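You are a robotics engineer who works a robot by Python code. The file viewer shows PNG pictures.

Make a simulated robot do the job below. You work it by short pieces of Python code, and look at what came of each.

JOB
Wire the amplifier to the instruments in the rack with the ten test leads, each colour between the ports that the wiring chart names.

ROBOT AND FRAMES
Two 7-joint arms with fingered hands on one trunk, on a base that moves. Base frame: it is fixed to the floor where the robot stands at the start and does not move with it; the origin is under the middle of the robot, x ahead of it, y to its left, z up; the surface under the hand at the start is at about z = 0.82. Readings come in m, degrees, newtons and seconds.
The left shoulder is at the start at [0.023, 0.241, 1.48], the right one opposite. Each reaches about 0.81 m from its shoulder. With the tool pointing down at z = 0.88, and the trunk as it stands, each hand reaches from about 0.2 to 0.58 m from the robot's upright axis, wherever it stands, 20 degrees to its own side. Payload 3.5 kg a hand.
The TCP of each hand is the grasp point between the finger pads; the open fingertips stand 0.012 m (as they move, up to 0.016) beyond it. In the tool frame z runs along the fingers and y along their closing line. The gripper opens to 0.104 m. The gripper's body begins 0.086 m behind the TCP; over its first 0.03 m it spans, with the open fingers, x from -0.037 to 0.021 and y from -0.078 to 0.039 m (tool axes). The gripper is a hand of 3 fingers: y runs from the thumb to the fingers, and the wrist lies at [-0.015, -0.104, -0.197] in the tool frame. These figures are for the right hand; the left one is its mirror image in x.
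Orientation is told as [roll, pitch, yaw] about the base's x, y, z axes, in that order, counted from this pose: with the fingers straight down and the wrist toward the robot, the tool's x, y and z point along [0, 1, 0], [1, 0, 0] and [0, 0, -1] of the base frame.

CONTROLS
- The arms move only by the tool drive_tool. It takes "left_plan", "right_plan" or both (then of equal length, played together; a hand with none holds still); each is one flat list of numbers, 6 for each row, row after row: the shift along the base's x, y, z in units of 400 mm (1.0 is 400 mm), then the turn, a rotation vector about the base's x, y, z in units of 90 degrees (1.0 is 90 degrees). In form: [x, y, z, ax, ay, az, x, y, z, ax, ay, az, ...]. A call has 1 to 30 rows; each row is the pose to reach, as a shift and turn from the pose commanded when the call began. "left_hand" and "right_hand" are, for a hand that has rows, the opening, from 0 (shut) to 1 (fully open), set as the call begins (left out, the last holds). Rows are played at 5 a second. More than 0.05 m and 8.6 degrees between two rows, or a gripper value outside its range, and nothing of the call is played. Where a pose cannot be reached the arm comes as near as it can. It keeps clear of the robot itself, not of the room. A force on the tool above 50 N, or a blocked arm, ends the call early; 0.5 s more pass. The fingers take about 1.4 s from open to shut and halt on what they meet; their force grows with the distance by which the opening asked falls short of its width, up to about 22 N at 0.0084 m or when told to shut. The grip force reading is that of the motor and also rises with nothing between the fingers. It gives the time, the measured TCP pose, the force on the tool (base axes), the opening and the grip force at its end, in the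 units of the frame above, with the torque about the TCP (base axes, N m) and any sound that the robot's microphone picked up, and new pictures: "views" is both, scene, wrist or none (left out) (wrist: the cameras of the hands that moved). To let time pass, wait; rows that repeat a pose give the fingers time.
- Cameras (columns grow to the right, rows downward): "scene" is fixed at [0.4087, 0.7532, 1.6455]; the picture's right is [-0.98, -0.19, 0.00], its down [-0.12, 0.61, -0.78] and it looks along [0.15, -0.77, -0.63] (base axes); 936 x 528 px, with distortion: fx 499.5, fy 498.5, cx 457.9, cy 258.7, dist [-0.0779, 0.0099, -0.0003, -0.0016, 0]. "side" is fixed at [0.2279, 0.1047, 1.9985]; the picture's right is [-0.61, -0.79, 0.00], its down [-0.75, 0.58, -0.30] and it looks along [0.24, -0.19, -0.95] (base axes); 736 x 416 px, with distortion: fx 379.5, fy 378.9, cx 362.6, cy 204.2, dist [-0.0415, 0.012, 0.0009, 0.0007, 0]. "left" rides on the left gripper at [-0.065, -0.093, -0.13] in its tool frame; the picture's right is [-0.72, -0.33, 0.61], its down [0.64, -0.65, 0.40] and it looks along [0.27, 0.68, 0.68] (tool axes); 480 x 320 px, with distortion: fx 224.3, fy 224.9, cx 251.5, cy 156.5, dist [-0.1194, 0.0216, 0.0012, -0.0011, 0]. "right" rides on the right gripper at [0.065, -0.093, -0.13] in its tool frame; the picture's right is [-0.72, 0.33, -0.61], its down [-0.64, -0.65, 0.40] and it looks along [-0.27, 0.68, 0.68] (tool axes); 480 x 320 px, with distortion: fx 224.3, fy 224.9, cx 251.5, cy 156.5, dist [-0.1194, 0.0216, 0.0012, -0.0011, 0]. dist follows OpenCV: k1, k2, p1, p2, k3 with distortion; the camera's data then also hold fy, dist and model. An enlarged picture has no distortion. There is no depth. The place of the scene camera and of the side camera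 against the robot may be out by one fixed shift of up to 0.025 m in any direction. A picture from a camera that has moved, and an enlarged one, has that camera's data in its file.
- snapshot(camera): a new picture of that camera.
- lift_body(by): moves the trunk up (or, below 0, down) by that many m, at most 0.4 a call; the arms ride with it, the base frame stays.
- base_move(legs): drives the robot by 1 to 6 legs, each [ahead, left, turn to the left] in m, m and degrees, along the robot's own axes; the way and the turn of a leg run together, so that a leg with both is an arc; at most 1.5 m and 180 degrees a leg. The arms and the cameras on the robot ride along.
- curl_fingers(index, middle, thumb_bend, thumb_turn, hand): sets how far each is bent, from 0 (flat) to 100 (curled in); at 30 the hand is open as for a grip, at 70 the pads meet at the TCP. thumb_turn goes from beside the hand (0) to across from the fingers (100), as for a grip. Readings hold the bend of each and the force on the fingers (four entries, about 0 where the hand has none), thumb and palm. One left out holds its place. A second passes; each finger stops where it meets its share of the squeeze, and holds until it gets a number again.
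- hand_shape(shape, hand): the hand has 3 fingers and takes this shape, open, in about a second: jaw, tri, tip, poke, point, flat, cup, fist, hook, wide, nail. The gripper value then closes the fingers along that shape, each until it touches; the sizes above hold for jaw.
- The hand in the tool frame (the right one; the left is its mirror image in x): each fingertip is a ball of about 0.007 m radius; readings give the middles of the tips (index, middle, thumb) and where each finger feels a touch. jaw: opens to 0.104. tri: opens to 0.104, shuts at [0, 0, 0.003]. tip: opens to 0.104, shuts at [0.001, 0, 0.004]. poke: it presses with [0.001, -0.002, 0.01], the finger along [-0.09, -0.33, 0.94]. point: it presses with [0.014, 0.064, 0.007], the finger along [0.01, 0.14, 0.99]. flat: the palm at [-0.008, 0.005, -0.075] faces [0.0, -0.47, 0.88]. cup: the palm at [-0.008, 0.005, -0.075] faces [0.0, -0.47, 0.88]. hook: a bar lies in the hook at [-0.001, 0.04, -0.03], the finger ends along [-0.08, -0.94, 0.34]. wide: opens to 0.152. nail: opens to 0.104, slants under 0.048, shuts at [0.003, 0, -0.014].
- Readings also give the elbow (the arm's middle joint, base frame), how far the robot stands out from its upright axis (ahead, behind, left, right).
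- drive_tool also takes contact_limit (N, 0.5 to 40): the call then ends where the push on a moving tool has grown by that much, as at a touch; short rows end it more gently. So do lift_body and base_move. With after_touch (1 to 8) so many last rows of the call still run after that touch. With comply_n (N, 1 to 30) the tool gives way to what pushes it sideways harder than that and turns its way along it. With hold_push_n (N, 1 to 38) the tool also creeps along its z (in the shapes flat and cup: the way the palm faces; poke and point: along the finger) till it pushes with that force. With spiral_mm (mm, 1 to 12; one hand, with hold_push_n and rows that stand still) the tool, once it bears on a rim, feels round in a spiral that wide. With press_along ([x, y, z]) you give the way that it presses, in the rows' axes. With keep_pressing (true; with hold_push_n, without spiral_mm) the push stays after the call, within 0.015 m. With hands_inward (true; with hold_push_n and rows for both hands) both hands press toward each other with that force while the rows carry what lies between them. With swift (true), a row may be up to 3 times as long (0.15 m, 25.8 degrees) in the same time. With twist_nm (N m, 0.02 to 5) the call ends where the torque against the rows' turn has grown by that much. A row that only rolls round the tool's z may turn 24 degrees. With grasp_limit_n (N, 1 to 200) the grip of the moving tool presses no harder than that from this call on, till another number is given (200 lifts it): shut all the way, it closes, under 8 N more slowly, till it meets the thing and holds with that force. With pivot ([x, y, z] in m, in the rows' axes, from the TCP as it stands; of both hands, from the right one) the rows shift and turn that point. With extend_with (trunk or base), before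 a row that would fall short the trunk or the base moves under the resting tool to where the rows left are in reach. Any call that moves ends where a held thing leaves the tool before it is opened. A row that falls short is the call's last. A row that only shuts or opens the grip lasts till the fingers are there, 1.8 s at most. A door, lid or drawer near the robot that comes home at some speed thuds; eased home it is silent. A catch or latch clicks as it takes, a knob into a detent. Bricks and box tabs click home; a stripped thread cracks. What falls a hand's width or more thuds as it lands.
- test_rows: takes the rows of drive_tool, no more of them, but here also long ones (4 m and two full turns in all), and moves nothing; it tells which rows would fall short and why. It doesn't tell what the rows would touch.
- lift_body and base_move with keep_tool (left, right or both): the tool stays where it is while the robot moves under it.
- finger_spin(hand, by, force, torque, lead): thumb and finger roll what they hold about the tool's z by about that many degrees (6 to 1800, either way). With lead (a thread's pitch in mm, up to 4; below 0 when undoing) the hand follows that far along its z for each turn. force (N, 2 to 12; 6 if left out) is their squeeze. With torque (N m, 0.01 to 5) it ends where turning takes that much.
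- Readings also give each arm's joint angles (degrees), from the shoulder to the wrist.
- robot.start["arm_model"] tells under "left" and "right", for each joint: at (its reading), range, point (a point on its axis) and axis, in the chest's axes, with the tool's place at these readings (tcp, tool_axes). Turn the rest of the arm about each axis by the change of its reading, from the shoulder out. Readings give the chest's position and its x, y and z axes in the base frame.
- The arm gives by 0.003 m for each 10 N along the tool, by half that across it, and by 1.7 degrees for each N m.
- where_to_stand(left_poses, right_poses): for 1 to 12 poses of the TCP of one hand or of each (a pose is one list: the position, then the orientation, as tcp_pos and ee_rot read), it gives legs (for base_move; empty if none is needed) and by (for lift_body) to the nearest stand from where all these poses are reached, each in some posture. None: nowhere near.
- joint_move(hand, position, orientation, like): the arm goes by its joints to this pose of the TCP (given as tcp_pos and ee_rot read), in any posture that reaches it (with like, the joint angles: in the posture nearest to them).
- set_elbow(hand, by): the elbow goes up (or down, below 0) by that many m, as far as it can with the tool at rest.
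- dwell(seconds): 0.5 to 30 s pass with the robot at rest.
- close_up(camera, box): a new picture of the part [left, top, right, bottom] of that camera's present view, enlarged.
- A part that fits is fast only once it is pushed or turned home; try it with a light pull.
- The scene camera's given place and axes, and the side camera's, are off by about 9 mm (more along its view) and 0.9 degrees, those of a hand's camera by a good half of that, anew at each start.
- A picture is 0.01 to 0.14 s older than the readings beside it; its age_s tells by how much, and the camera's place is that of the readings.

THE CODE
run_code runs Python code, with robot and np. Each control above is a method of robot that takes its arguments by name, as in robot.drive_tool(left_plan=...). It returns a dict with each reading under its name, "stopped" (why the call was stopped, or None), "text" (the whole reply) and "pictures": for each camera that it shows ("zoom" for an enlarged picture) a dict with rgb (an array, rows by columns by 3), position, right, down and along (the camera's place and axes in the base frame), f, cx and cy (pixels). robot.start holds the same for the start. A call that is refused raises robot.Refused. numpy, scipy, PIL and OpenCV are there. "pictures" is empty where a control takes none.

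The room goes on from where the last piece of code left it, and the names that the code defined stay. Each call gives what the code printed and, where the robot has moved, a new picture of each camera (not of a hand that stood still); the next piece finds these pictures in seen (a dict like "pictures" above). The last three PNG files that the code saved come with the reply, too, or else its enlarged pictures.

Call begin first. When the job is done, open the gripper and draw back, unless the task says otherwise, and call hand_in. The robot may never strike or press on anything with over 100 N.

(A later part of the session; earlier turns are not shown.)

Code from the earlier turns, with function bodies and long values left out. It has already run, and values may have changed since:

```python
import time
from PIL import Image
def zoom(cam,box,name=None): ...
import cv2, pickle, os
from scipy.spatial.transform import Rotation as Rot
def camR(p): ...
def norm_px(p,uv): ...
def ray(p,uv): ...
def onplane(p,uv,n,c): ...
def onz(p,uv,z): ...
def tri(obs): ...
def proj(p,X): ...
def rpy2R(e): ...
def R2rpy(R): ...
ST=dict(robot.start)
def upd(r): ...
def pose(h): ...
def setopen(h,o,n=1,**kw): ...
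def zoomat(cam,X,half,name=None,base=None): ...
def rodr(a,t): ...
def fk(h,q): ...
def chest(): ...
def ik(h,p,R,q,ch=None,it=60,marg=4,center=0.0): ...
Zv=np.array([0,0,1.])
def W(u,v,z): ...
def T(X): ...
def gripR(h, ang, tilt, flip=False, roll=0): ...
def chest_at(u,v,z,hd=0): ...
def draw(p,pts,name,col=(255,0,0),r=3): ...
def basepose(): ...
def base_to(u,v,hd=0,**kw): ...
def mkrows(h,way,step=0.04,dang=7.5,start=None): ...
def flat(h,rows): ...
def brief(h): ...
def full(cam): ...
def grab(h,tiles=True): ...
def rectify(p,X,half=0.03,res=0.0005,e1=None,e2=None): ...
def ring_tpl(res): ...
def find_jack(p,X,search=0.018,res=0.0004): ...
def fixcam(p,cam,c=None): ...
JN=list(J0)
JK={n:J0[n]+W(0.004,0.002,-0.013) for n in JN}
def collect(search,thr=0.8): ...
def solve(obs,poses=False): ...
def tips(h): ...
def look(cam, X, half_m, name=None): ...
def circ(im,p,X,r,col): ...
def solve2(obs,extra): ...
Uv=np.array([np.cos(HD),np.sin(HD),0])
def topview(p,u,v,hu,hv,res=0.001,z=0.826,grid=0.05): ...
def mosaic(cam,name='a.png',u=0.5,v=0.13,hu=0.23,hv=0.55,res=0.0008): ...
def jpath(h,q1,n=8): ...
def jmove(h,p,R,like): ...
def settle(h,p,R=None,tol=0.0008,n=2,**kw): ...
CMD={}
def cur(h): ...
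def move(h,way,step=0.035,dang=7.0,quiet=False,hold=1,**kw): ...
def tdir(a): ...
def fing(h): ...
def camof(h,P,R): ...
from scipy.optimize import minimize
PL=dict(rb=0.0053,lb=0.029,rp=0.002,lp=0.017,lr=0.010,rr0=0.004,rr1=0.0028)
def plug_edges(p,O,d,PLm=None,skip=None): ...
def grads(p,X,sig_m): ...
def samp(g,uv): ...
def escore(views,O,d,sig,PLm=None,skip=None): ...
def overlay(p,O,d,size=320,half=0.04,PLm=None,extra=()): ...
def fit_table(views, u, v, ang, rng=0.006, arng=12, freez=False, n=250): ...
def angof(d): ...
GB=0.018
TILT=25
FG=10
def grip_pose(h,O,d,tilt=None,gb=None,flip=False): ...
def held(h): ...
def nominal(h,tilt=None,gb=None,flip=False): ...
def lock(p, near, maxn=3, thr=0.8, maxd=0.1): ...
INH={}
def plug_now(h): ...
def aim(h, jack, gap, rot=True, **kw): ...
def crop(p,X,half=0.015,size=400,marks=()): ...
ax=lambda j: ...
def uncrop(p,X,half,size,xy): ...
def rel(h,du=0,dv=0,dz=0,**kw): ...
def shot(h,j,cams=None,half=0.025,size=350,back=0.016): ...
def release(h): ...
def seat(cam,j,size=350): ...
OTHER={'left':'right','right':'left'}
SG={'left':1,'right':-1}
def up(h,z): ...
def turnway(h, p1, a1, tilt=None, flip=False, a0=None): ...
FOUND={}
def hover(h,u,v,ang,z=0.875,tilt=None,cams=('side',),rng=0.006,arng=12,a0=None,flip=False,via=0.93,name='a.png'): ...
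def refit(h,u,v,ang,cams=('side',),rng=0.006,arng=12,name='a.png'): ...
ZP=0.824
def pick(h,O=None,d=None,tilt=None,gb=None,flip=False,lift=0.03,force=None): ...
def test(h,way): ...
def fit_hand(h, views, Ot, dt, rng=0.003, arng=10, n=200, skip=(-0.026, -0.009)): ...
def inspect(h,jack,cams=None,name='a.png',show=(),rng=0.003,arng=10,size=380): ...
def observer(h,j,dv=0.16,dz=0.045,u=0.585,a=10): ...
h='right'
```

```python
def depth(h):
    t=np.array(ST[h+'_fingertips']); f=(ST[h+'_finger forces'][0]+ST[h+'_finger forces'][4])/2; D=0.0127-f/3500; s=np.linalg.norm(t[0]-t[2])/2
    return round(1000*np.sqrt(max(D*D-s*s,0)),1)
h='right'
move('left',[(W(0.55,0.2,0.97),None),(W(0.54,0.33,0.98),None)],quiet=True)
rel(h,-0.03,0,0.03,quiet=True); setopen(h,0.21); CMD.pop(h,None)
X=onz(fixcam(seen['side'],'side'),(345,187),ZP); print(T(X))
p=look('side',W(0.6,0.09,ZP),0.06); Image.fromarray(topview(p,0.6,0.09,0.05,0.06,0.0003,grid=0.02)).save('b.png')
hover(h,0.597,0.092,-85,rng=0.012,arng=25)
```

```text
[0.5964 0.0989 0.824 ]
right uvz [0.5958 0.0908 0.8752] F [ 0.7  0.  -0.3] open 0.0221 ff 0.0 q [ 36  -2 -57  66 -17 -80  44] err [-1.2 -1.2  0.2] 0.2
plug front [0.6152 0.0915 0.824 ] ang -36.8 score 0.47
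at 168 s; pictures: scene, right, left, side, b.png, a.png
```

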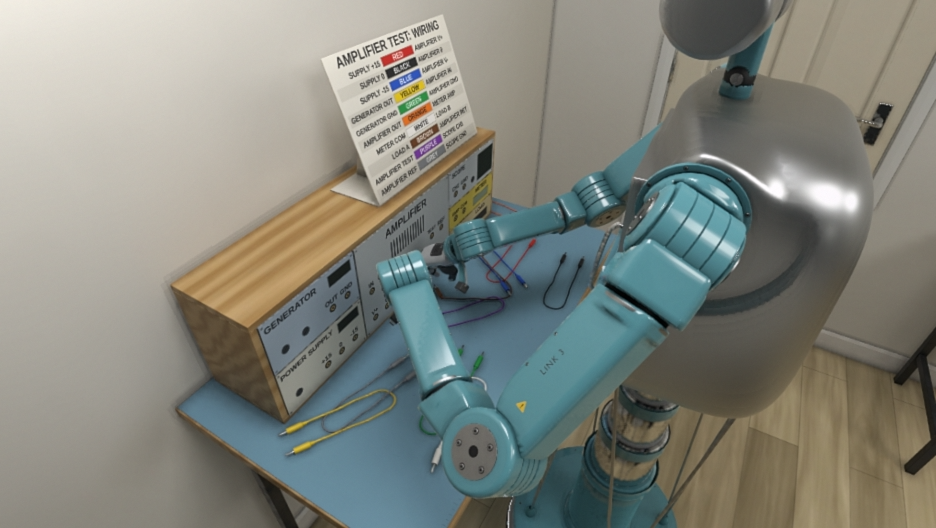

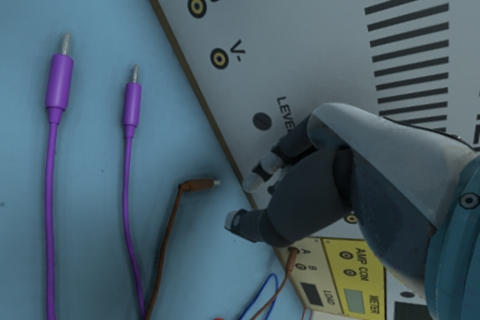

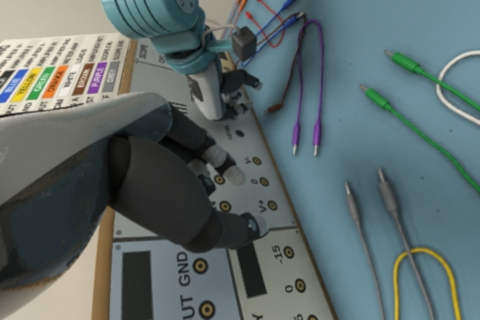

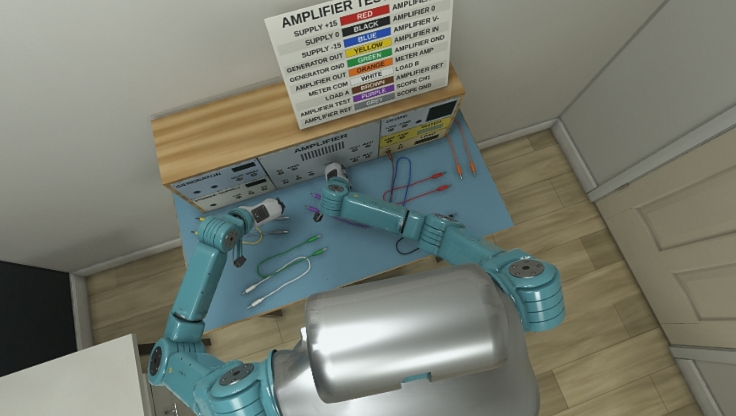

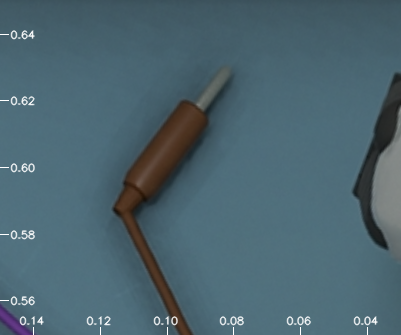

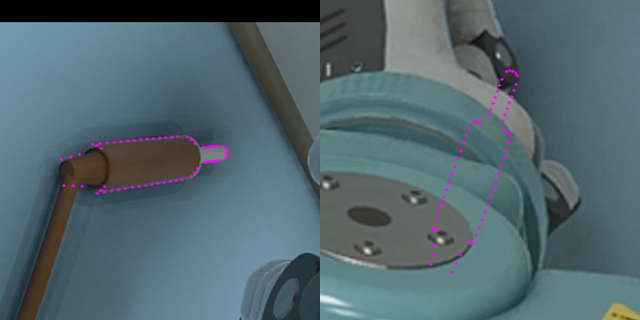

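```python
def state(h,tag,P=None):
    print(tag,'z %.4f'%pose(h)[0][2],'F',T(ST[h+'_force']).round(1),'depth',depth(h),end=''); fing(h)
O,d=FOUND[h]; P,R=grip_pose(h,O,d)
move(h,[(P+Zv*0.03,R),(P+Zv*0.006,None)],quiet=True,hold=2,step=0.02)
e=P+Zv*0.006-pose(h)[0]; e[2]=0
move(h,[(P+e*0.7+Zv*0.004,None),(P+e*0.7-Zv*0.003,None)],step=0.002,contact_limit=2.0,quiet=True); state(h,'touch')
def press(h,n,N,**kw):
    r=upd(robot.drive_tool(**{h+'_plan':[0.]*6*n},hold_push_n=N,press_along=[0,0,-1],**kw)); CMD.pop(h,None); return r
r=press(h,4,6); state(h,'press'); 
a=look(h,P,0.025)
r=press(h,8,6,**{h+'_hand':0.0},grasp_limit_n=12); state(h,'shut'); print(r['stopped'])
b=look(h,P,0.025)
CMD[h]=(pose(h)[0],R)
rel(h,0,0,0.011,step=0.004,quiet=True); state(h,'lift')
r=upd(robot.dwell(seconds=4)); state(h,'dwell')
c=look(h,P+Zv*0.01,0.025)
Image.fromarray(np.hstack([a['rgb'],b['rgb'],c['rgb']])).save('a.png')
```

```text
touch z 0.8325 F [-0.6 -0.2  0.8] depth 0.0  open 0.023 ff 0.2 [0.1, 0.0, 0.0, 0.1, 0.7, 0.0] tips [[-0.0006, 0.0182, 0.004], [-0.0079, -0.0032, -0.0476], [-0.0001, -0.0192, 0.0026]] touch [None, None, [0.0029, -0.0221, 0.0119]]
press z 0.8321 F [-0.6 -0.1  5.5] depth 0.0  open 0.023 ff 0.0 [1.0, 0.1, 0.0, 0.0, 4.6, 0.1] tips [[-0.0006, 0.0182, 0.004], [-0.0079, -0.0032, -0.0476], [-0.0016, -0.019, 0.0026]] touch [[0.003, 0.0201, 0.0118], None, [0.0028, -0.023, 0.0116]]
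shut z 0.8335 F [1.9 0.9 6.5] depth 1.9  open 0.005 ff 12.3 [15.9, 0.0, 0.0, 0.0, 9.5, 0.0] tips [[0.0012, 0.0103, 0.0046], [-0.0079, -0.0034, -0.0548], [0.0002, -0.0073, 0.0026]] touch [[0.0017, 0.0085, 0.0071], None, [0.0013, -0.0037, 0.0038]]
None
lift z 0.8400 F [-0.9  0.6  0. ] depth 6.3  open 0.0037 ff 5.6 [4.2, 0.0, 0.0, 0.0, 4.4, 0.0] tips [[0.0012, 0.0103, 0.0046], [-0.0081, -0.0023, -0.0575], [0.0, -0.0088, 0.0039]] touch [[0.0024, 0.0059, 0.007], None, [0.0016, -0.0035, 0.0052]]
dwell z 0.8398 F [-0.   0.3 -1.1] depth 6.3  open 0.0041 ff 4.4 [4.2, 0.0, 0.1, 0.0, 4.3, 0.0] tips [[0.0012, 0.0103, 0.0046], [-0.0081, -0.0023, -0.0575], [0.0, -0.0088, 0.0039]] touch [[0.0017, 0.0056, 0.0062], None, [0.0019, -0.0031, 0.005]]
at 180 s; pictures: scene, right, side, a.png
```

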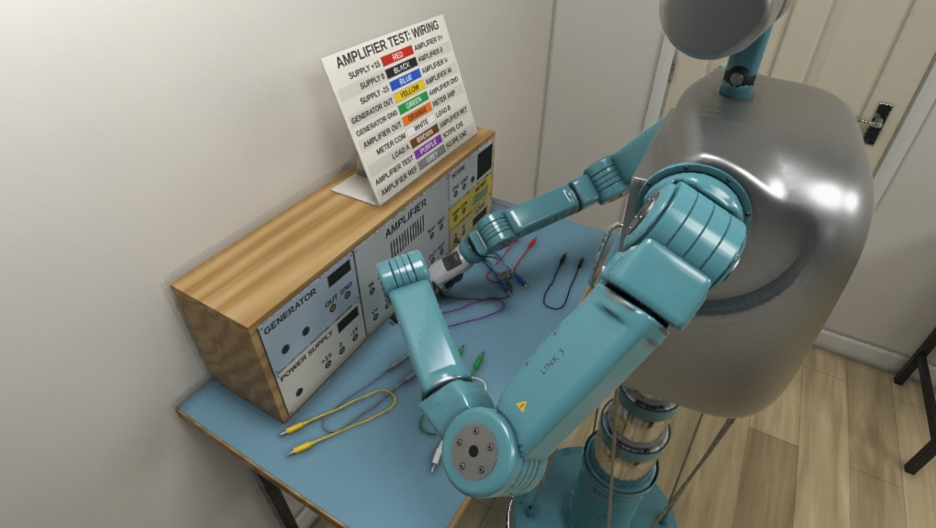

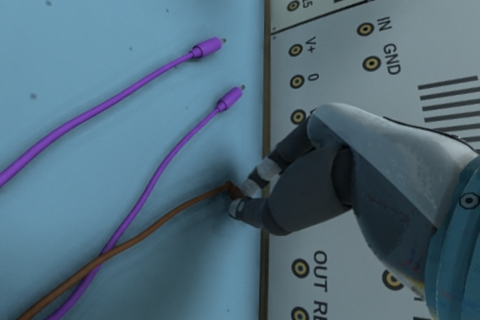

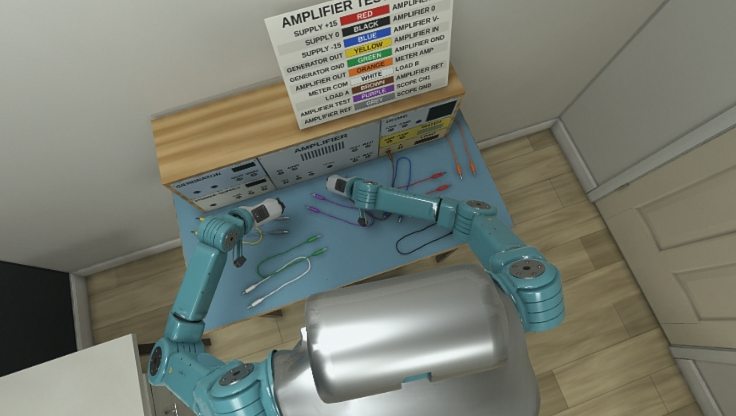

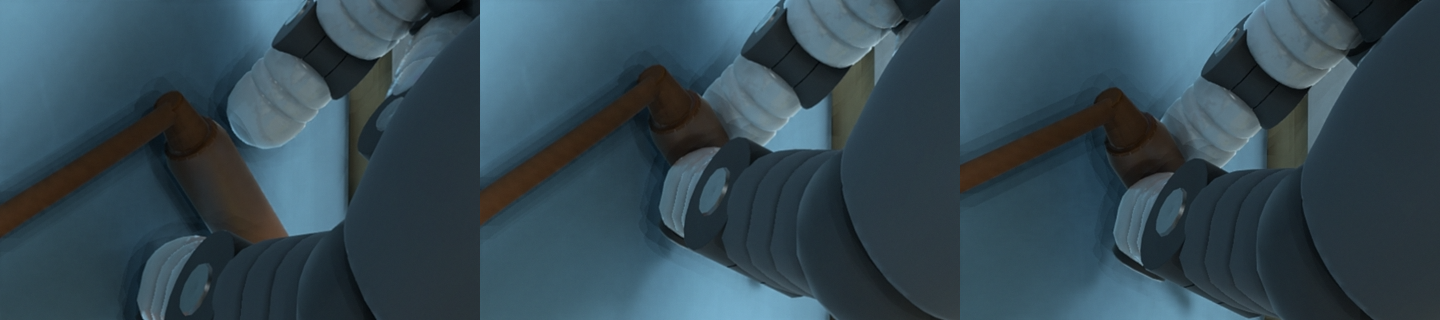

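```python
rel(h,0,0,-0.008,step=0.002,contact_limit=2,quiet=True); setopen(h,0.21); rel(h,-0.005,0,0.045,quiet=True,step=0.015)
upd(robot.hand_shape(shape='nail',hand=h)); setopen(h,0.22,n=2); fing(h)
refit(h,0.603,0.10,-37,cams=())
O,d=FOUND[h]
def grip_pose_n(h,O,d,tilt,gb=None):
    a=angof(d)[0]; R=gripR(h,a,tilt); t=np.array(ST[h+'_fingertips']); m=(t[0]+t[2])/2; m[1]=0
    c=O-tdir(a)*(GB if gb is None else gb); c[2]=0.8195+0.0095
    return c-R@m,R
P,R=grip_pose_n(h,O,d,25)
move(h,[(P+Zv*0.03,R),(P+Zv*0.008,None)],quiet=True,hold=2,step=0.02)
e=P+Zv*0.008-pose(h)[0]; e[2]=0
move(h,[(P+e*0.7+Zv*0.006,None),(P+e*0.7-Zv*0.003,None)],step=0.002,contact_limit=2.0,quiet=True); print(P[2]); state(h,'touch')
r=press(h,4,3); state(h,'press'); 
a=look(h,O,0.03)
r=press(h,8,3,**{h+'_hand':0.0},grasp_limit_n=8); state(h,'shut'); print(r['stopped'])
b=look(h,O,0.03)
CMD[h]=(pose(h)[0],R)
rel(h,0,0,0.011,step=0.004,quiet=True); state(h,'lift')
r=upd(robot.dwell(seconds=3)); state(h,'dwell')
c=look(h,O+Zv*0.01,0.03)
Image.fromarray(np.hstack([a['rgb'],b['rgb'],c['rgb']])).save('a.png')
```

```text
open 0.0231 ff 0.0 [0.0, 0.0, 0.0, 0.0, 0.0, 0.1] tips [[0.0023, 0.0195, -0.0137], [-0.0092, -0.0044, -0.0469], [0.0015, -0.0192, -0.0152]] touch [[0.001, 0.006, 0.005], None, [0.0022, -0.0029, 0.0044]]
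plug front [0.6179 0.0935 0.824 ] ang -34.4 score 0.42
0.8167068271746277
touch z 0.8171 F [ 0.2 -0.3  1.6] depth 0.0  open 0.0236 ff 0.0 [1.0, 0.0, 0.0, 0.0, 0.0, 0.1] tips [[0.0022, 0.019, -0.0139], [-0.0092, -0.0044, -0.0469], [0.0015, -0.0192, -0.0152]] touch [[0.006, 0.0137, -0.007], None, None]
press z 0.8167 F [-0.5  0.   3. ] depth 0.0  open 0.0236 ff 0.0 [3.1, 0.1, 0.1, 0.1, 0.0, 0.0] tips [[0.0026, 0.018, -0.0143], [-0.0092, -0.0044, -0.0469], [0.0015, -0.0192, -0.0152]] touch [[0.0063, 0.0139, -0.0066], None, None]
shut z 0.8175 F [1.4 0.8 3. ] depth 1.0  open 0.0057 ff 8.4 [9.0, 0.0, 0.0, 0.0, 6.1, 0.0] tips [[0.0024, 0.0089, -0.0138], [-0.0093, -0.0028, -0.0582], [0.0031, -0.012, -0.0156]] touch [[0.0038, 0.0038, -0.009], None, [0.0015, -0.0074, -0.0101]]
None
lift z 0.8264 F [0.7 0.5 0. ] depth 4.9  open 0.0057 ff 3.9 [2.7, 0.0, 0.1, 0.1, 2.5, 0.0] tips [[0.0022, 0.0086, -0.0128], [-0.0083, -0.0028, -0.0547], [0.0034, -0.0131, -0.0146]] touch [[0.002, 0.0024, -0.0114], None, [0.0029, -0.0067, -0.0112]]
dwell z 0.8263 F [ 0.6 -0.1 -0.3] depth 4.9  open 0.0057 ff 3.9 [2.6, 0.0, 0.0, 0.0, 2.5, 0.1] tips [[0.0022, 0.0086, -0.0128], [-0.0083, -0.0028, -0.0547], [0.0034, -0.0131, -0.0146]] touch [[0.0029, 0.0028, -0.0118], None, [0.0032, -0.0071, -0.0115]]
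at 199 s; pictures: scene, right, side, a.png
```

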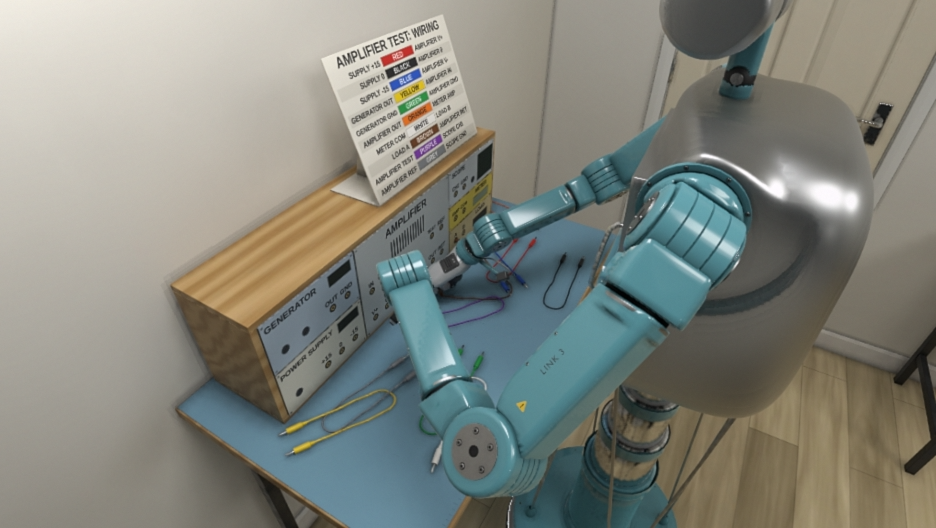

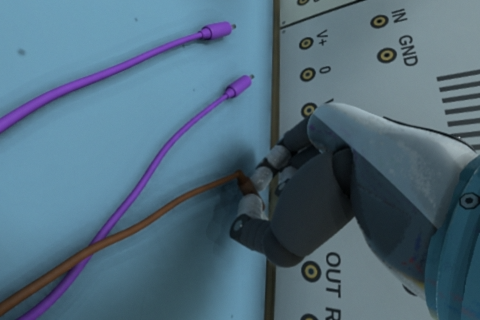

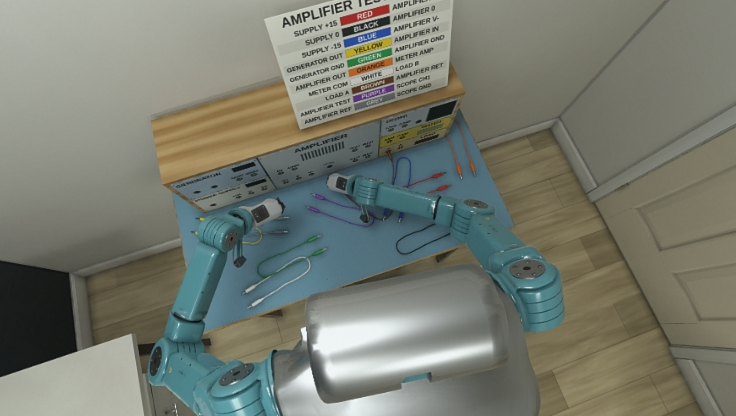

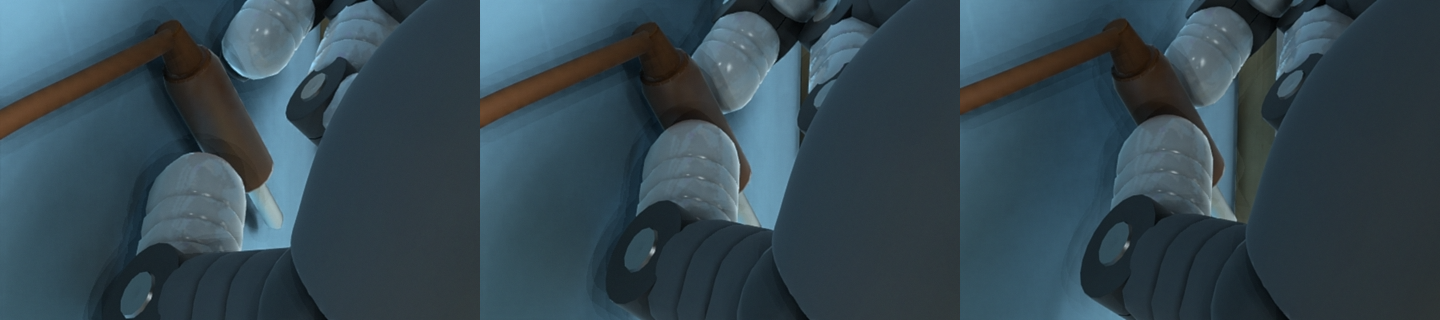

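```python
ims=[]
for N in (12,200):
    r=setopen(h,0.0,n=10,grasp_limit_n=N); state(h,'N%d'%N); print(r['stopped']); ims.append(look(h,O+Zv*0.01,0.03)['rgb'])
move('left',[(W(0.57,0.26,0.93),gripR('left',10,25)),(W(0.6,0.22,0.865),gripR('left',5,15))])
ims.append(look('left',O+Zv*0.01,0.03)['rgb'])
Image.fromarray(np.hstack(ims)).save('a.png')
```

```text
N12 z 0.8263 F [ 0.1 -0.3  0.2] depth 4.4  open 0.0049 ff 4.9 [4.8, 0.1, 0.0, 0.1, 4.5, 0.0] tips [[0.0044, 0.0078, -0.0127], [-0.0091, -0.003, -0.0573], [0.0034, -0.0131, -0.0146]] touch [[0.0023, 0.003, -0.0093], None, [0.0018, -0.0063, -0.0101]]
None
N200 z 0.8263 F [-0.4  0.6  0.2] depth 0.0  open 0.0045 ff 9.5 [8.2, 0.0, 0.0, 0.1, 8.2, 0.0] tips [[0.0044, 0.0078, -0.0127], [-0.0075, -0.0026, -0.0577], [0.0034, -0.0131, -0.0146]] touch [[0.0008, 0.0033, -0.0093], None, [0.0007, -0.006, -0.0087]]
None
left uvz [0.6039 0.218  0.8693] F [-0.3  0.1  0. ] open 0.0286 ff 0.2 q [ 39  15 -45  65  62 -55 -70] err [ 3.9 -2.   4.3] 0.2
at 205 s; pictures: scene, left, side, a.png
```

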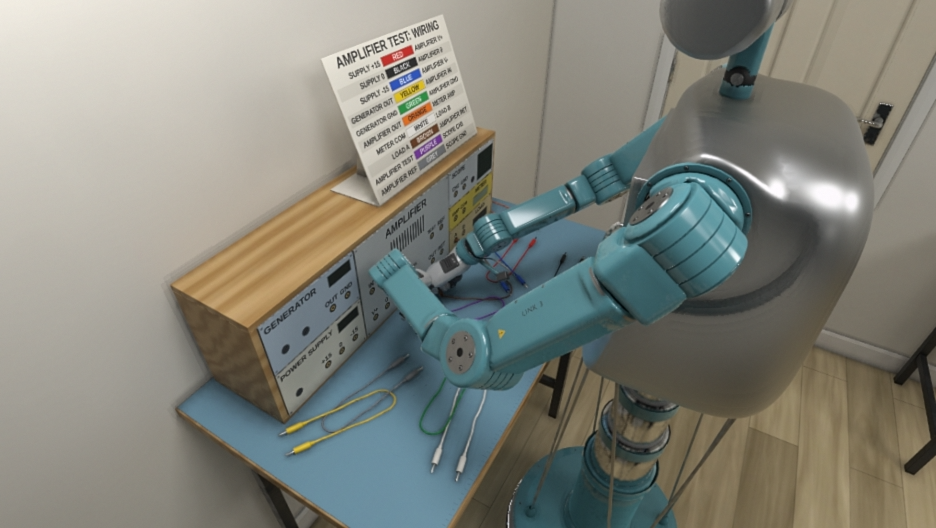

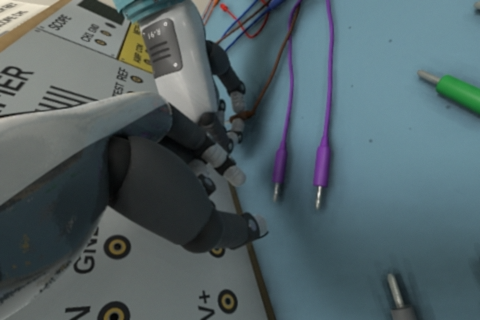

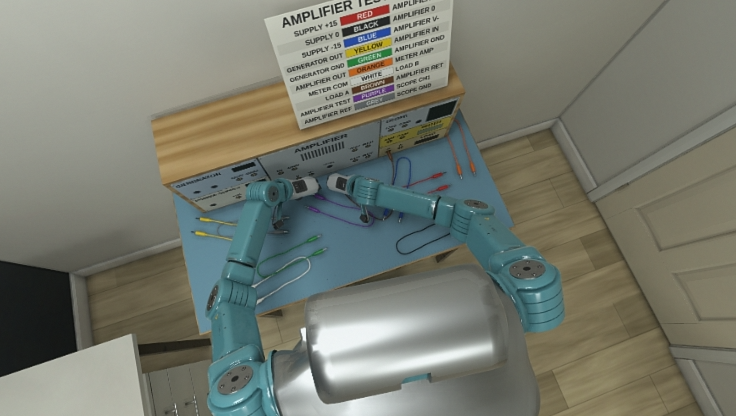

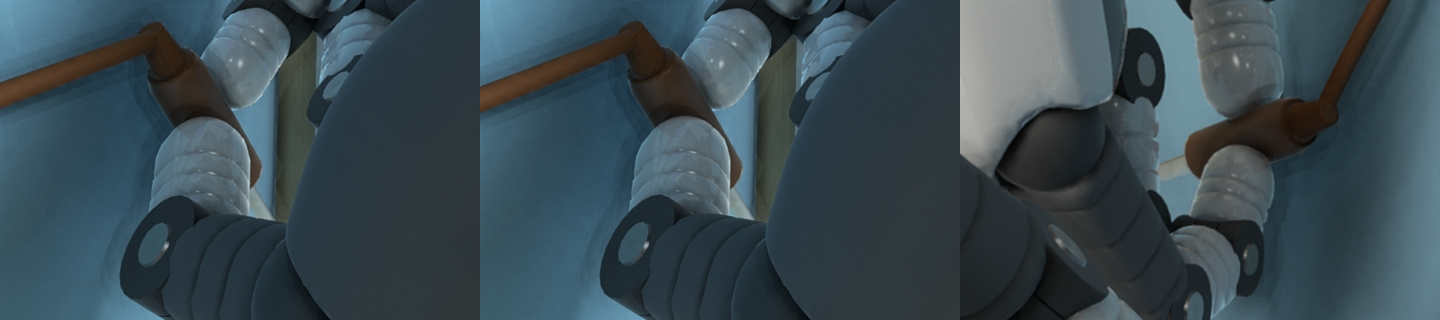

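```python
def nominal_n(h,gb=None):
    P,R=pose(h); t=np.array(ST[h+'_fingertips']); m=(t[0]+t[2])/2; y=R[:,1]; dw=np.cross(y,Zv)*(1 if h=='right' else -1); dw/=np.linalg.norm(dw)
    d=R.T@dw; return m+R.T@(-Zv*0.0055)+d*(GB if gb is None else gb),d
def held(h): return min(ST[h+'_finger forces'][0],ST[h+'_finger forces'][4])>1.0
def ok(h,r):
    if r['stopped'] or not held(h): fing(h); raise SystemExit('halt: '+str(r['stopped']))
INH[h]=nominal_n(h)
move('left',[(W(0.57,0.27,0.95),gripR('left',10,25))],quiet=True)
ok(h,rel(h,-0.005,0,0.03,step=0.008,quiet=True))
ok(h,move(h,[(W(0.585,0.05,0.87),gripR(h,-15,25)),(W(0.59,0.0,0.86),gripR(h,0,25))],step=0.015,dang=5)); ok(h,aim(h,'RET',0.025)); fing(h)
observer(h,'RET'); vs=inspect(h,'RET',show=['scene'])
```

```text
right uvz [ 0.589  -0.0009  0.8588] F [-0.7 -0.6  0.3] open 0.0044 ff 9.9 q [ 58  39 -95  78  95 -18 -74] err [-1.  -0.9 -1.2] 0.2
right uvz [0.6068 0.004  0.8588] F [-1.4 -0.5 -0.6] open 0.0045 ff 9.8 q [ 57  36 -91  72 101 -22 -82] err [-1.6  0.   0.2] 0.4
  open 0.0045 ff 9.8 [9.1, 0.0, 0.0, 0.0, 9.2, 0.1] tips [[0.0048, 0.0077, -0.0131], [-0.0088, -0.0016, -0.0591], [0.0024, -0.0114, -0.015]] touch [[0.0022, 0.003, -0.0095], None, [0.0015, -0.0064, -0.0095]]
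 lock left [('RET', [-0.4, -0.5])]; lock right []; lock side [('RET', [-0.1, -0.3]), ('OUT', [-0.0, -0.4]), ('REF', [-0.1, -0.2])]; lock scene [('AMP', [-0.3, -0.2])];
score 0.21 dx [ 0.6 -0.3 -1.5  0.   2.7 -0.8] yaw/pitch [0.5 5.2] tip-port uvz mm [-24.9   1.    2.6]
at 212 s; pictures: scene, right, left, side, a.png
```

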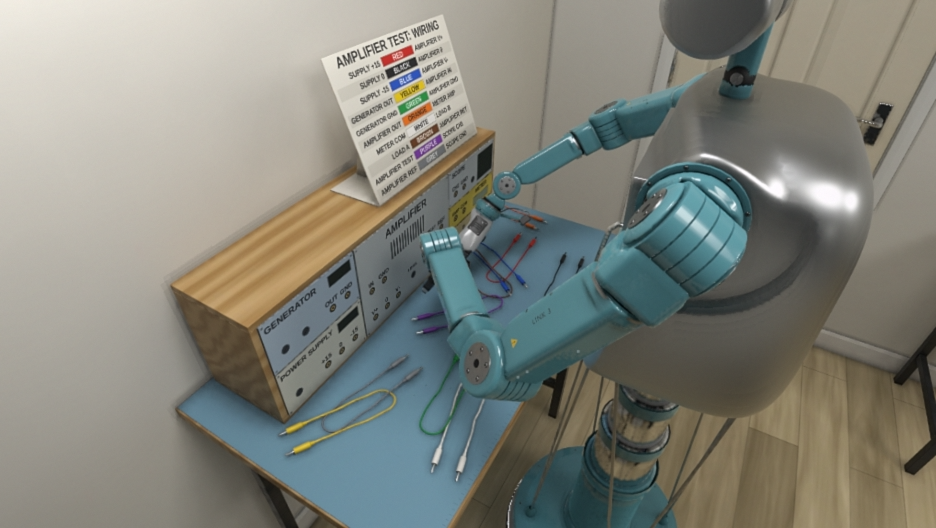

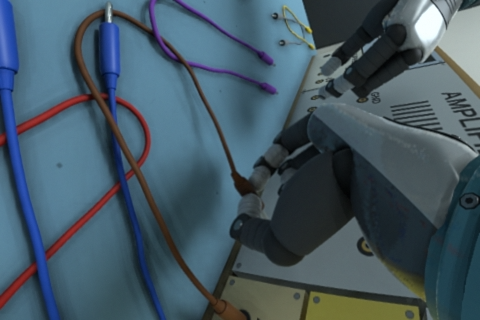

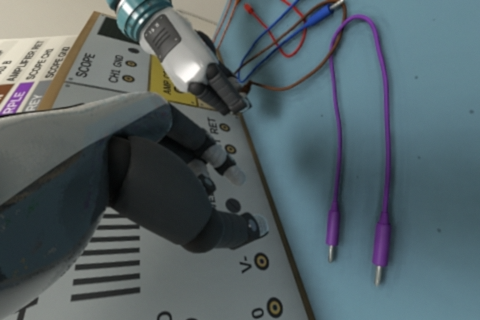

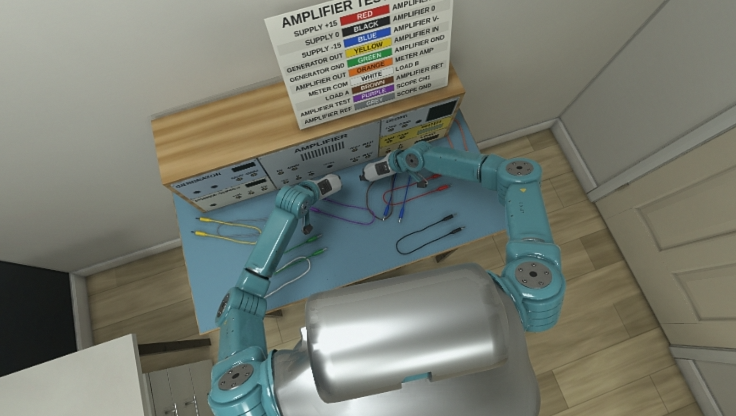

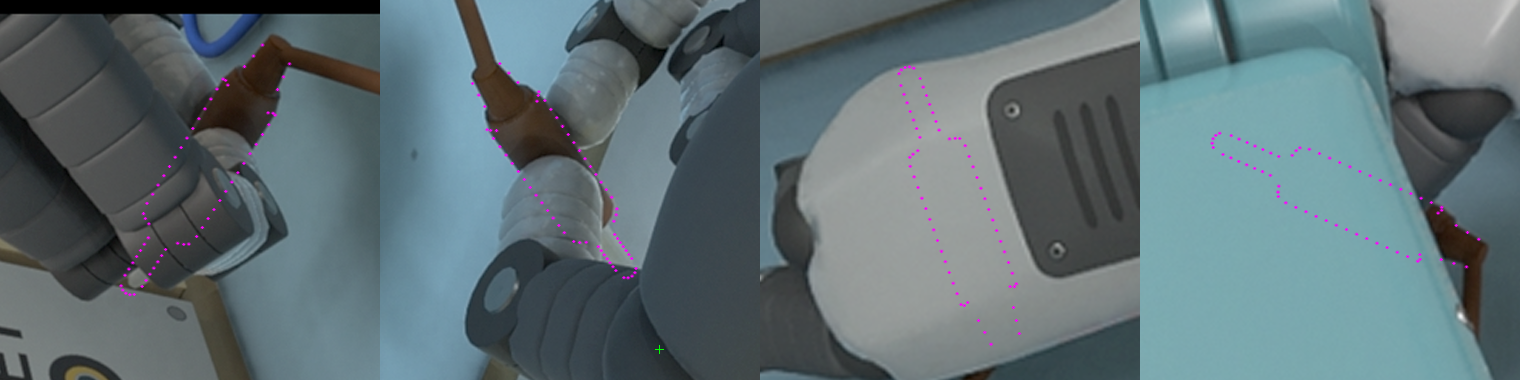

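```python
def lockrot(p,near,thr=0.85,maxd=0.12):
    ds=[]
    for n in sorted(JN,key=lambda n:np.linalg.norm(JK[n]-near))[:6]:
        if np.linalg.norm(JK[n]-near)>maxd: continue
        f=find_jack(p,JK[n],0.004)
        if f and f[0]>thr:
            a=ray(p,f[1])[1]; b=JK[n]-p['position']; b/=np.linalg.norm(b); ds.append(np.cross(a,b))
    return np.mean(ds,0) if ds else None
def inspect(h,jack=None,cams=None,name='a.png',show=(),rng=0.003,arng=14,size=380):
    P,R=pose(h); Ow,dw=plug_now(h); vs={}; cams=cams or [OTHER[h],h]
    for c in list(cams)+list(show):
        p=look(c,Ow-dw*0.01,0.04)
        if jack and c==OTHER[h]:
            rv=lockrot(look(c,JK[jack],0.06),JK[jack])
            if rv is not None:
                print(' lock mm',round(np.linalg.norm(rv)*np.linalg.norm(Ow-p['position'])*1000,1),end=';'); Rc=Rot.from_rotvec(rv*0.7).as_matrix()
                for k in('right','down','along'): p[k]=Rc@p[k]
        vs[c]=p
    O,d,s,x=fit_hand(h,[(vs[c],(P,R),1.) for c in cams],*INH[h],rng=rng,arng=arng); INH[h]=(O,d); Ow,dw=plug_now(h)
    msg=' score %.2f dx %s yaw/pitch %s tool O %s'%(s,x.round(1),np.round(angof(dw),1),(O*1000).round(1))
    if jack: msg+=' tip-port uvz mm %s'%(T(Ow+dw*PL['lp']-JK[jack])*1000).round(1)
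    print(msg)
    Image.fromarray(np.hstack([overlay(p,Ow,dw,size,0.035,extra=[JK[jack]] if jack else []) for p in vs.values()])).save(name)
    return vs
def observer(h,dv=0.16,dz=-0.02,du=0.06,a=0,zmin=0.885,umax=0.58):
    o=OTHER[h]; X=T(plug_now(h)[0]); P=W(min(X[0]+du,umax),X[1]+SG[o]*dv,max(zmin,X[2]+dz)); R=gripR(o,SG[o]*a,25)
    p0=cur(o)[0]; zz=max(p0[2],P[2]+0.04,0.95)
    way=[(np.r_[p0[:2],zz],None),(np.r_[P[:2],zz]-Uv*0.01,R),(P,None)]
    t=test(o,way)
    if not t.startswith('every row'): print('observer:',t); return False
    move(o,way,quiet=True); print(' plug in observer at',proj(camof(o,*pose(o)),plug_now(h)[0]).round()); return True
ok(h,move(h,[(W(0.52,0.0,0.91),None)],step=0.02))
observer(h); vs=inspect(h,'RET',show=['scene'])
```

```text
right uvz [ 0.5192 -0.0007  0.9087] F [ 0.3 -0.3  0.3] open 0.0043 ff 9.8 q [ 59  51 -96 104  58 -22 -36] err [-0.8 -0.7 -1.3] 0.3
 plug in observer at [[202.  49.]]
 score 0.30 dx [-1.4  1.8 -1.2  2.6 -7.2 -2.1] yaw/pitch [ 5.7 -8.8] tool O [-6.9  0.4  3.2] tip-port uvz mm [-114.5    1.    43.2]
at 216 s; pictures: scene, right, left, side, a.png
```

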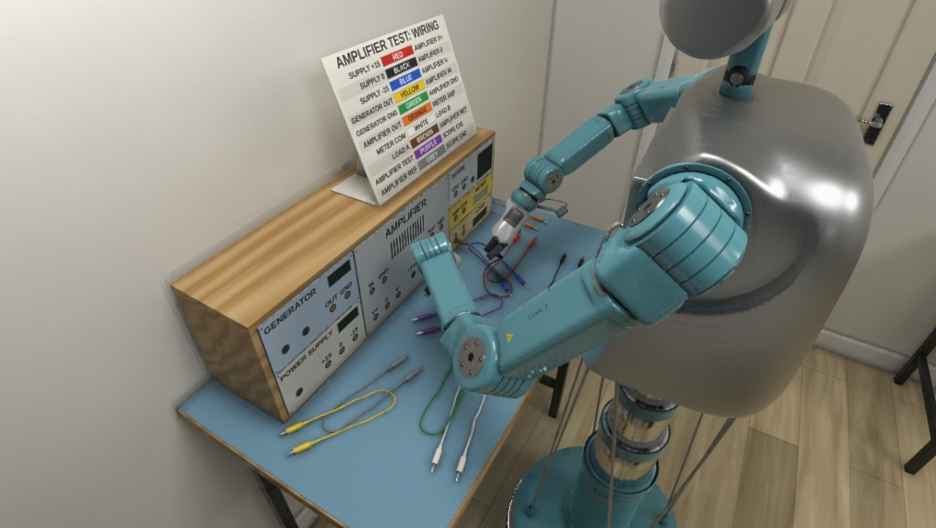

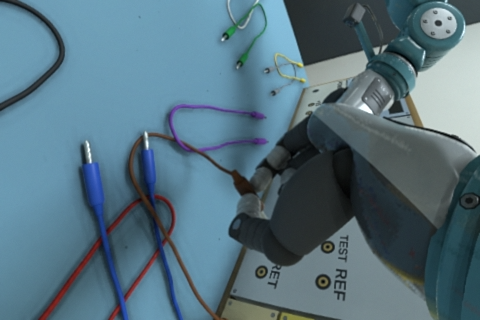

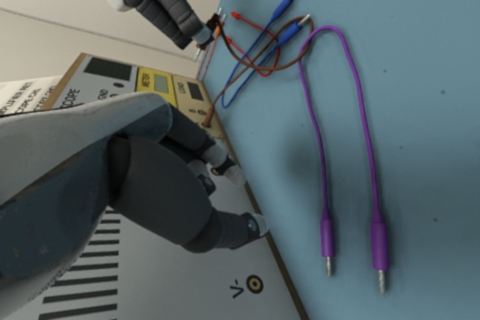

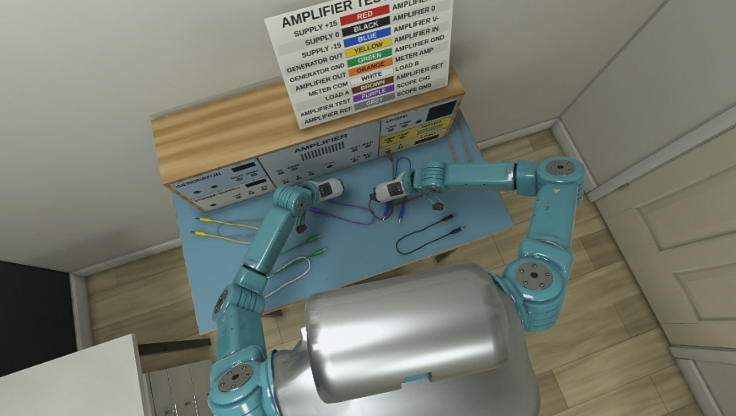

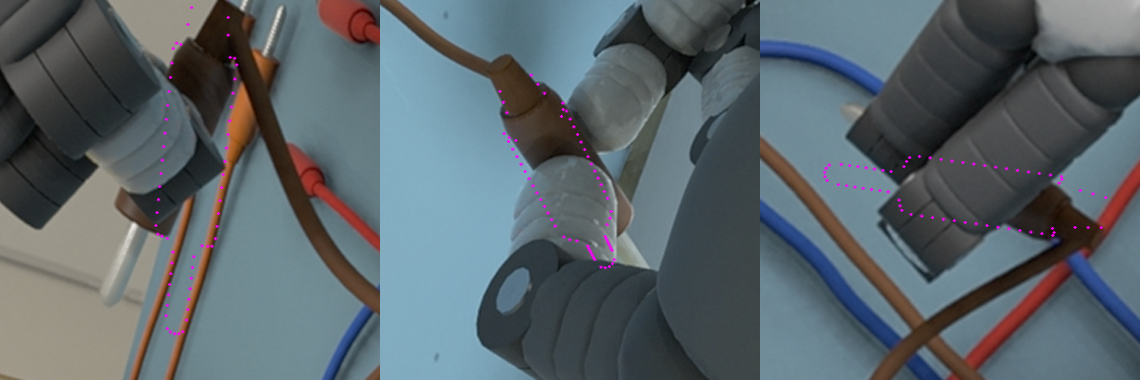

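```python
COL='brown'
HUE={'red':0,'orange':22,'brown':22,'yellow':50,'green':130,'blue':222,'purple':277}
def colmap(p):
    key=('c',COL)
    if key not in p:
        hsv=cv2.cvtColor(cv2.GaussianBlur(p['rgb'],(0,0),1).astype(np.float32)/255,cv2.COLOR_RGB2HSV); Hh,Ss,Vl=hsv[...,0],hsv[...,1],hsv[...,2]
        sm=lambda x,a,b:np.clip((x-a)/(b-a),0,1)
        if COL in HUE:
            dh=np.abs((Hh-HUE[COL]+180)%360-180); m=sm(dh,22 if COL!='blue' else 16,12 if COL!='blue' else 9)*sm(Ss,0.2,0.35)
            if COL=='brown': m*=sm(Ss,0.88,0.75)
        elif COL=='black': m=sm(Vl,0.33,0.22)*sm(Ss,0.45,0.3)
        elif COL=='white': m=sm(Vl,0.3,0.45)*sm(Ss,0.27,0.17)
        else: m=sm(Vl,0.12,0.22)*sm(Ss,0.3,0.2)
        p[key]=np.dstack([m,sm(Ss,0.38,0.25)*sm(Vl,0.12,0.25)]).astype(np.float32)
    return p[key]
def plug_edges(p,O,d,PLm=None,skip=None,inner=False):
    m=PLm or PL; w=O-p['position']; w/=np.linalg.norm(w); n=np.cross(d,w); n/=np.linalg.norm(n); b=np.cross(n,d)
    if b@w<0: b=-b
    cs=d@w; e=d-w*cs; e/=np.linalg.norm(e); s0=0.002+(m['rb']*abs(cs)/np.sqrt(1-cs*cs) if cs>0 else 0)
    sp=np.linspace(min(s0,m['lp']-0.004),m['lp']-m['rp']-0.001,7); sb=np.linspace(-0.001,-m['lb']+0.001,14); f=np.array([0.3,0.55,0.8])
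    wb=np.ones(14)
    if skip: wb[(sb>skip[0])&(sb<skip[1])]=0.35
    s=np.r_[sp,sb,-(m['lb']+f*m['lr'])]; r=np.r_[np.full(7,m['rp']),np.full(14,m['rb']),m['rr0']+(m['rr1']-m['rr0'])*f]; wt=np.r_[np.full(7,1.3),wb,np.full(3,0.7)]; kind=np.r_[np.ones(7),np.zeros(17)]
    A=O+s[:,None]*d; P=[A+r[:,None]*n,A-r[:,None]*n]; I=[A+0.5*r[:,None]*n,A-0.5*r[:,None]*n]; Tn=[np.tile(d,(48,1))]; Wt=[wt,wt]; K=[kind,kind]
    a=np.radians([-50,-25,0,25,50])[:,None]; c=O+(m['lp']-m['rp'])*d; rr=np.cos(a)*e+np.sin(a)*n
    P.append(c+m['rp']*rr); I.append(c+0.4*m['rp']*rr); Tn.append(-np.sin(a)*e+np.cos(a)*n); Wt.append(np.full(5,1.5)); K.append(np.ones(5))
    a=np.radians([-65,-50,-35,35,50,65])[:,None]; rr=-np.cos(a)*b+np.sin(a)*n; tt=np.sin(a)*b+np.cos(a)*n
    P.append(O+m['rb']*rr); I.append(O+m['rb']*rr-d*0.0015); Tn.append(tt); Wt.append(np.ones(6)); K.append(np.zeros(6))
    a=np.radians([-65,-50,50,65])[:,None]; rr=-np.cos(a)*b+np.sin(a)*n; tt=np.sin(a)*b+np.cos(a)*n
    P.append(O-m['lb']*d+m['rb']*rr); I.append(O-(m['lb']-0.0015)*d+m['rb']*rr); Tn.append(tt); Wt.append(np.full(4,0.7)); K.append(np.zeros(4))
    P=np.vstack(P); N=len(P); al=proj(p,np.vstack([P,P+np.vstack(Tn)*1e-4,np.vstack(I)])); uv=al[:N]; t=al[N:2*N]-uv; t/=np.linalg.norm(t,axis=1)[:,None]+1e-12
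    out=(uv,np.c_[-t[:,1],t[:,0]],np.concatenate(Wt))
    return out+(al[2*N:],np.concatenate(K).astype(int)) if inner else out
def camR(p):
    k=(id(p['right']),id(p['along']))
    if p.get('_k')!=k:
        U,_,Vt=np.linalg.svd(np.array([p['right'],p['down'],p['along']],float).T); p['_R']=U@Vt; p['_k']=k; p['_keep']=(p['right'],p['along'])
    return p['_R']
def escore(views,O,d,sig,PLm=None,skip=None):
    s=0
    for p in views:
        uv,n,wt,iv,K=plug_edges(p,O,d,PLm,skip,True); g=samp(grads(p,O,sig),uv); cm=samp(colmap(p),iv)[np.arange(len(K)),K]
        gn=np.linalg.norm(g[:,:3]*n[:,:1]+g[:,3:]*n[:,1:],axis=1); gt=np.linalg.norm(g[:,:3]*n[:,1:]-g[:,3:]*n[:,:1],axis=1)
        v=np.maximum(gn-gt,0); s+=(wt*(v/(v+0.04)*(0.25+0.75*cm)+0.1*cm*(K==0))).sum()/wt.sum()
    return s/len(views)
def fit_hand(h,views,Ot,dt,rng=0.003,arng=14,skip=(-0.026,-0.009),yawp=0.3):
    e1=np.array([0,1.,0]);e1-=dt*(e1@dt);e1/=np.linalg.norm(e1);e2=np.cross(dt,e1)
    t=np.array(ST[h+'_fingertips']); gb=(Ot-(t[0]+t[2])/2)@dt; c0=Ot-dt*gb
    def od(x):
        d=dt+e1*np.radians(x[3]*2)+e2*np.tan(np.radians(x[4]*2)); d/=np.linalg.norm(d)
        return c0+(e1*x[1]+e2*x[2])*1e-3+d*(gb+x[0]*1e-3),d
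    def cost(x,sig):
        O,d=od(x); s=0
        for p,(P,R),w in views: s+=w*escore([p],P+R@(O+(d*x[5]*1e-3 if p['cam']==h else 0)),R@d,sig,skip=skip)
        return -s/2+1e-3*(x[1]**2*2+0.2*x[2]**2+yawp*x[3]**2+2*x[5]**2)
    r=rng*1e3; c=[np.array([a,0,b,0,pt,0.]) for a in np.linspace(-r,r,3) for b in np.linspace(-r,r,5) for pt in np.arange(-arng/2,arng/2+.1,1.0)]
    c=sorted(c,key=lambda x:cost(x,0.001))[:4]; best=None
    for x in c:
        for sig in(0.001,0.0004):
            s=minimize(cost,x,args=(sig,),method='Nelder-Mead',options=dict(initial_simplex=np.vstack([x,x+np.eye(6)*sig*1e3]),xatol=0.03,fatol=5e-4,maxfev=300)); x=s.x
        if best is None or s.fun<best.fun: best=s
    O,d=od(best.x); return O,d,-best.fun,best.x
INH[h]=nominal_n(h); t0=time.time()
vs=inspect(h,'RET',show=['scene'],arng=30); print(time.time()-t0)
```

```text
score 0.31 dx [-1.   1.5  0.4  0.2  4.1 -1.9] yaw/pitch [0.9 8.2] tool O [-10.   -0.6  -4. ] tip-port uvz mm [-114.7   -1.4   56.1]
10.279409170150757
at 216 s; pictures: a.png
```

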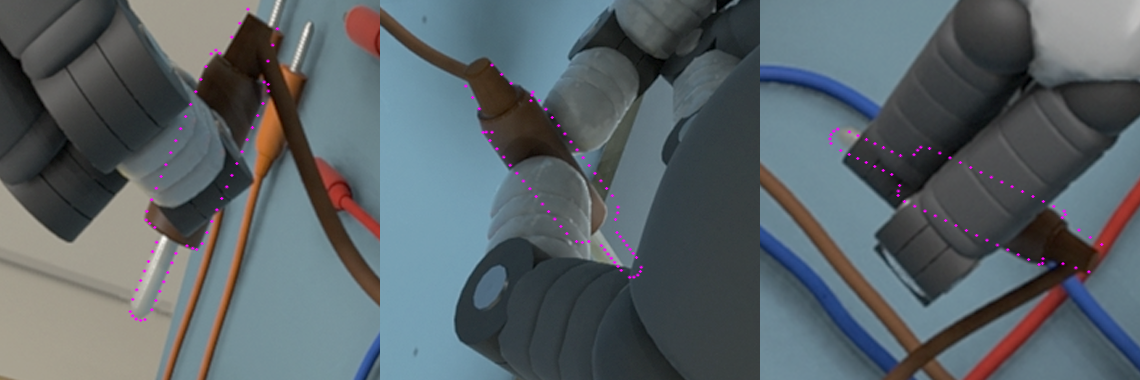

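```python
def fit_hand(h,views,Ot,dt,rng=0.003,arng=14,skip=(-0.026,-0.009),yawp=0.15):
    e1=np.array([0,1.,0]);e1-=dt*(e1@dt);e1/=np.linalg.norm(e1);e2=np.cross(dt,e1)
    t=np.array(ST[h+'_fingertips']); gb=(Ot-(t[0]+t[2])/2)@dt; c0=Ot-dt*gb
    def od(x):
        d=dt+e1*np.radians(x[3]*2)+e2*np.tan(np.radians(x[4]*2)); d/=np.linalg.norm(d)
        return c0+(e1*x[1]+e2*x[2])*1e-3+d*(gb+x[0]*1e-3),d
    def cost(x,sig,vv=views):
        O,d=od(x); s=0
        for p,(P,R),w in vv: s+=w*escore([p],P+R@(O+(d*x[5]*1e-3 if p['cam']==h else 0)),R@d,sig,skip=skip)
        return -s/2+1e-3*(x[1]**2*1+0.2*x[2]**2+yawp*x[3]**2+1.5*x[5]**2)
    def nm(x,sig,vv=views,free=range(6)):
        free=list(free)
        def f(y): z=x.copy(); z[free]=y; return cost(z,sig,vv)
        y=x[free]; s=minimize(f,y,method='Nelder-Mead',options=dict(initial_simplex=np.vstack([y,y+np.eye(len(y))*sig*1e3]),xatol=0.03,fatol=3e-4,maxfev=60*len(y))); z=x.copy(); z[free]=s.x; return z,s.fun
    r=rng*1e3; c=[np.array([a,0,b,0,pt,0.]) for a in np.linspace(-r,r,3) for b in np.linspace(-r,r,7) for pt in np.arange(-arng/2,arng/2+.1,1.0)]
    v0=views[:1]; c=sorted(c,key=lambda x:cost(x,0.001,v0))[:4]
    x=min([nm(nm(x,0.001,v0,(0,2,4))[0],0.0004,v0,(0,2,4)) for x in c],key=lambda a:a[1])[0]
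    p,(P,R),_=views[0]; w=R.T@(P+R@Ot-p['position']); k=(w@e2)/(w@e1); ka=(w@dt)/(w@e1)
    c=[x+np.array([a*ka,a,a*k,b,b*k,s]) for a in np.arange(-3,3.1,0.6) for b in np.arange(-5,5.1,0.7) for s in(-1.5,0,1.5)]
    c=sorted(c,key=lambda x:cost(x,0.0006,views[1:]))[:4]
    x,f=min([nm(x,0.0004) for x in c],key=lambda a:a[1])
    O,d=od(x); return O,d,-f,x
INH[h]=nominal_n(h); t0=time.time()
vs=inspect(h,'RET',show=['scene'],arng=24); print(time.time()-t0)
```

```text
score 0.32 dx [-1.   1.6  0.4  0.3  4.1 -2. ] yaw/pitch [1.  8.1] tool O [-10.   -0.5  -4. ] tip-port uvz mm [-114.7   -1.3   56. ]
7.91798210144043
at 216 s; pictures: a.png
```

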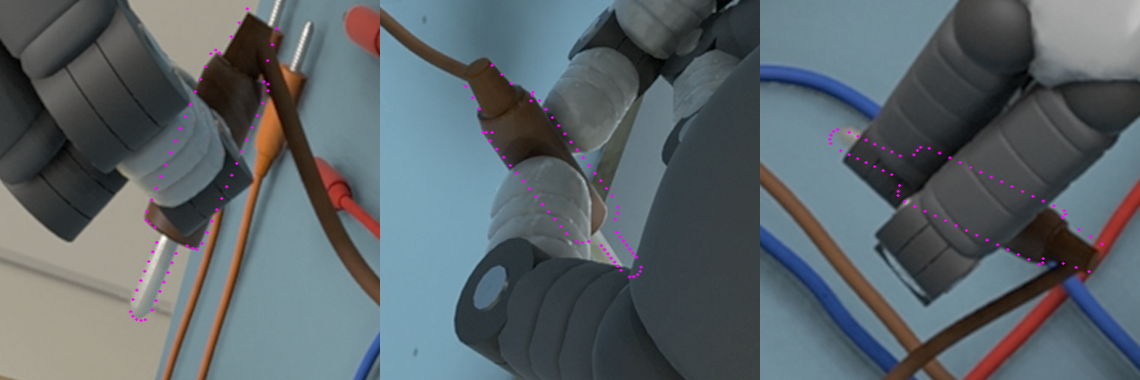

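```python
Ow,dw=plug_now(h); p=vs['right']
Image.fromarray(np.hstack([overlay(p,Ow-dw*0.002,dw,600,0.028),cv2.resize((colmap(p)[...,[0,1,1]]*255).astype(np.uint8),(900,600))])).save('a.png')
```

```text
at 216 s; pictures: a.png
```

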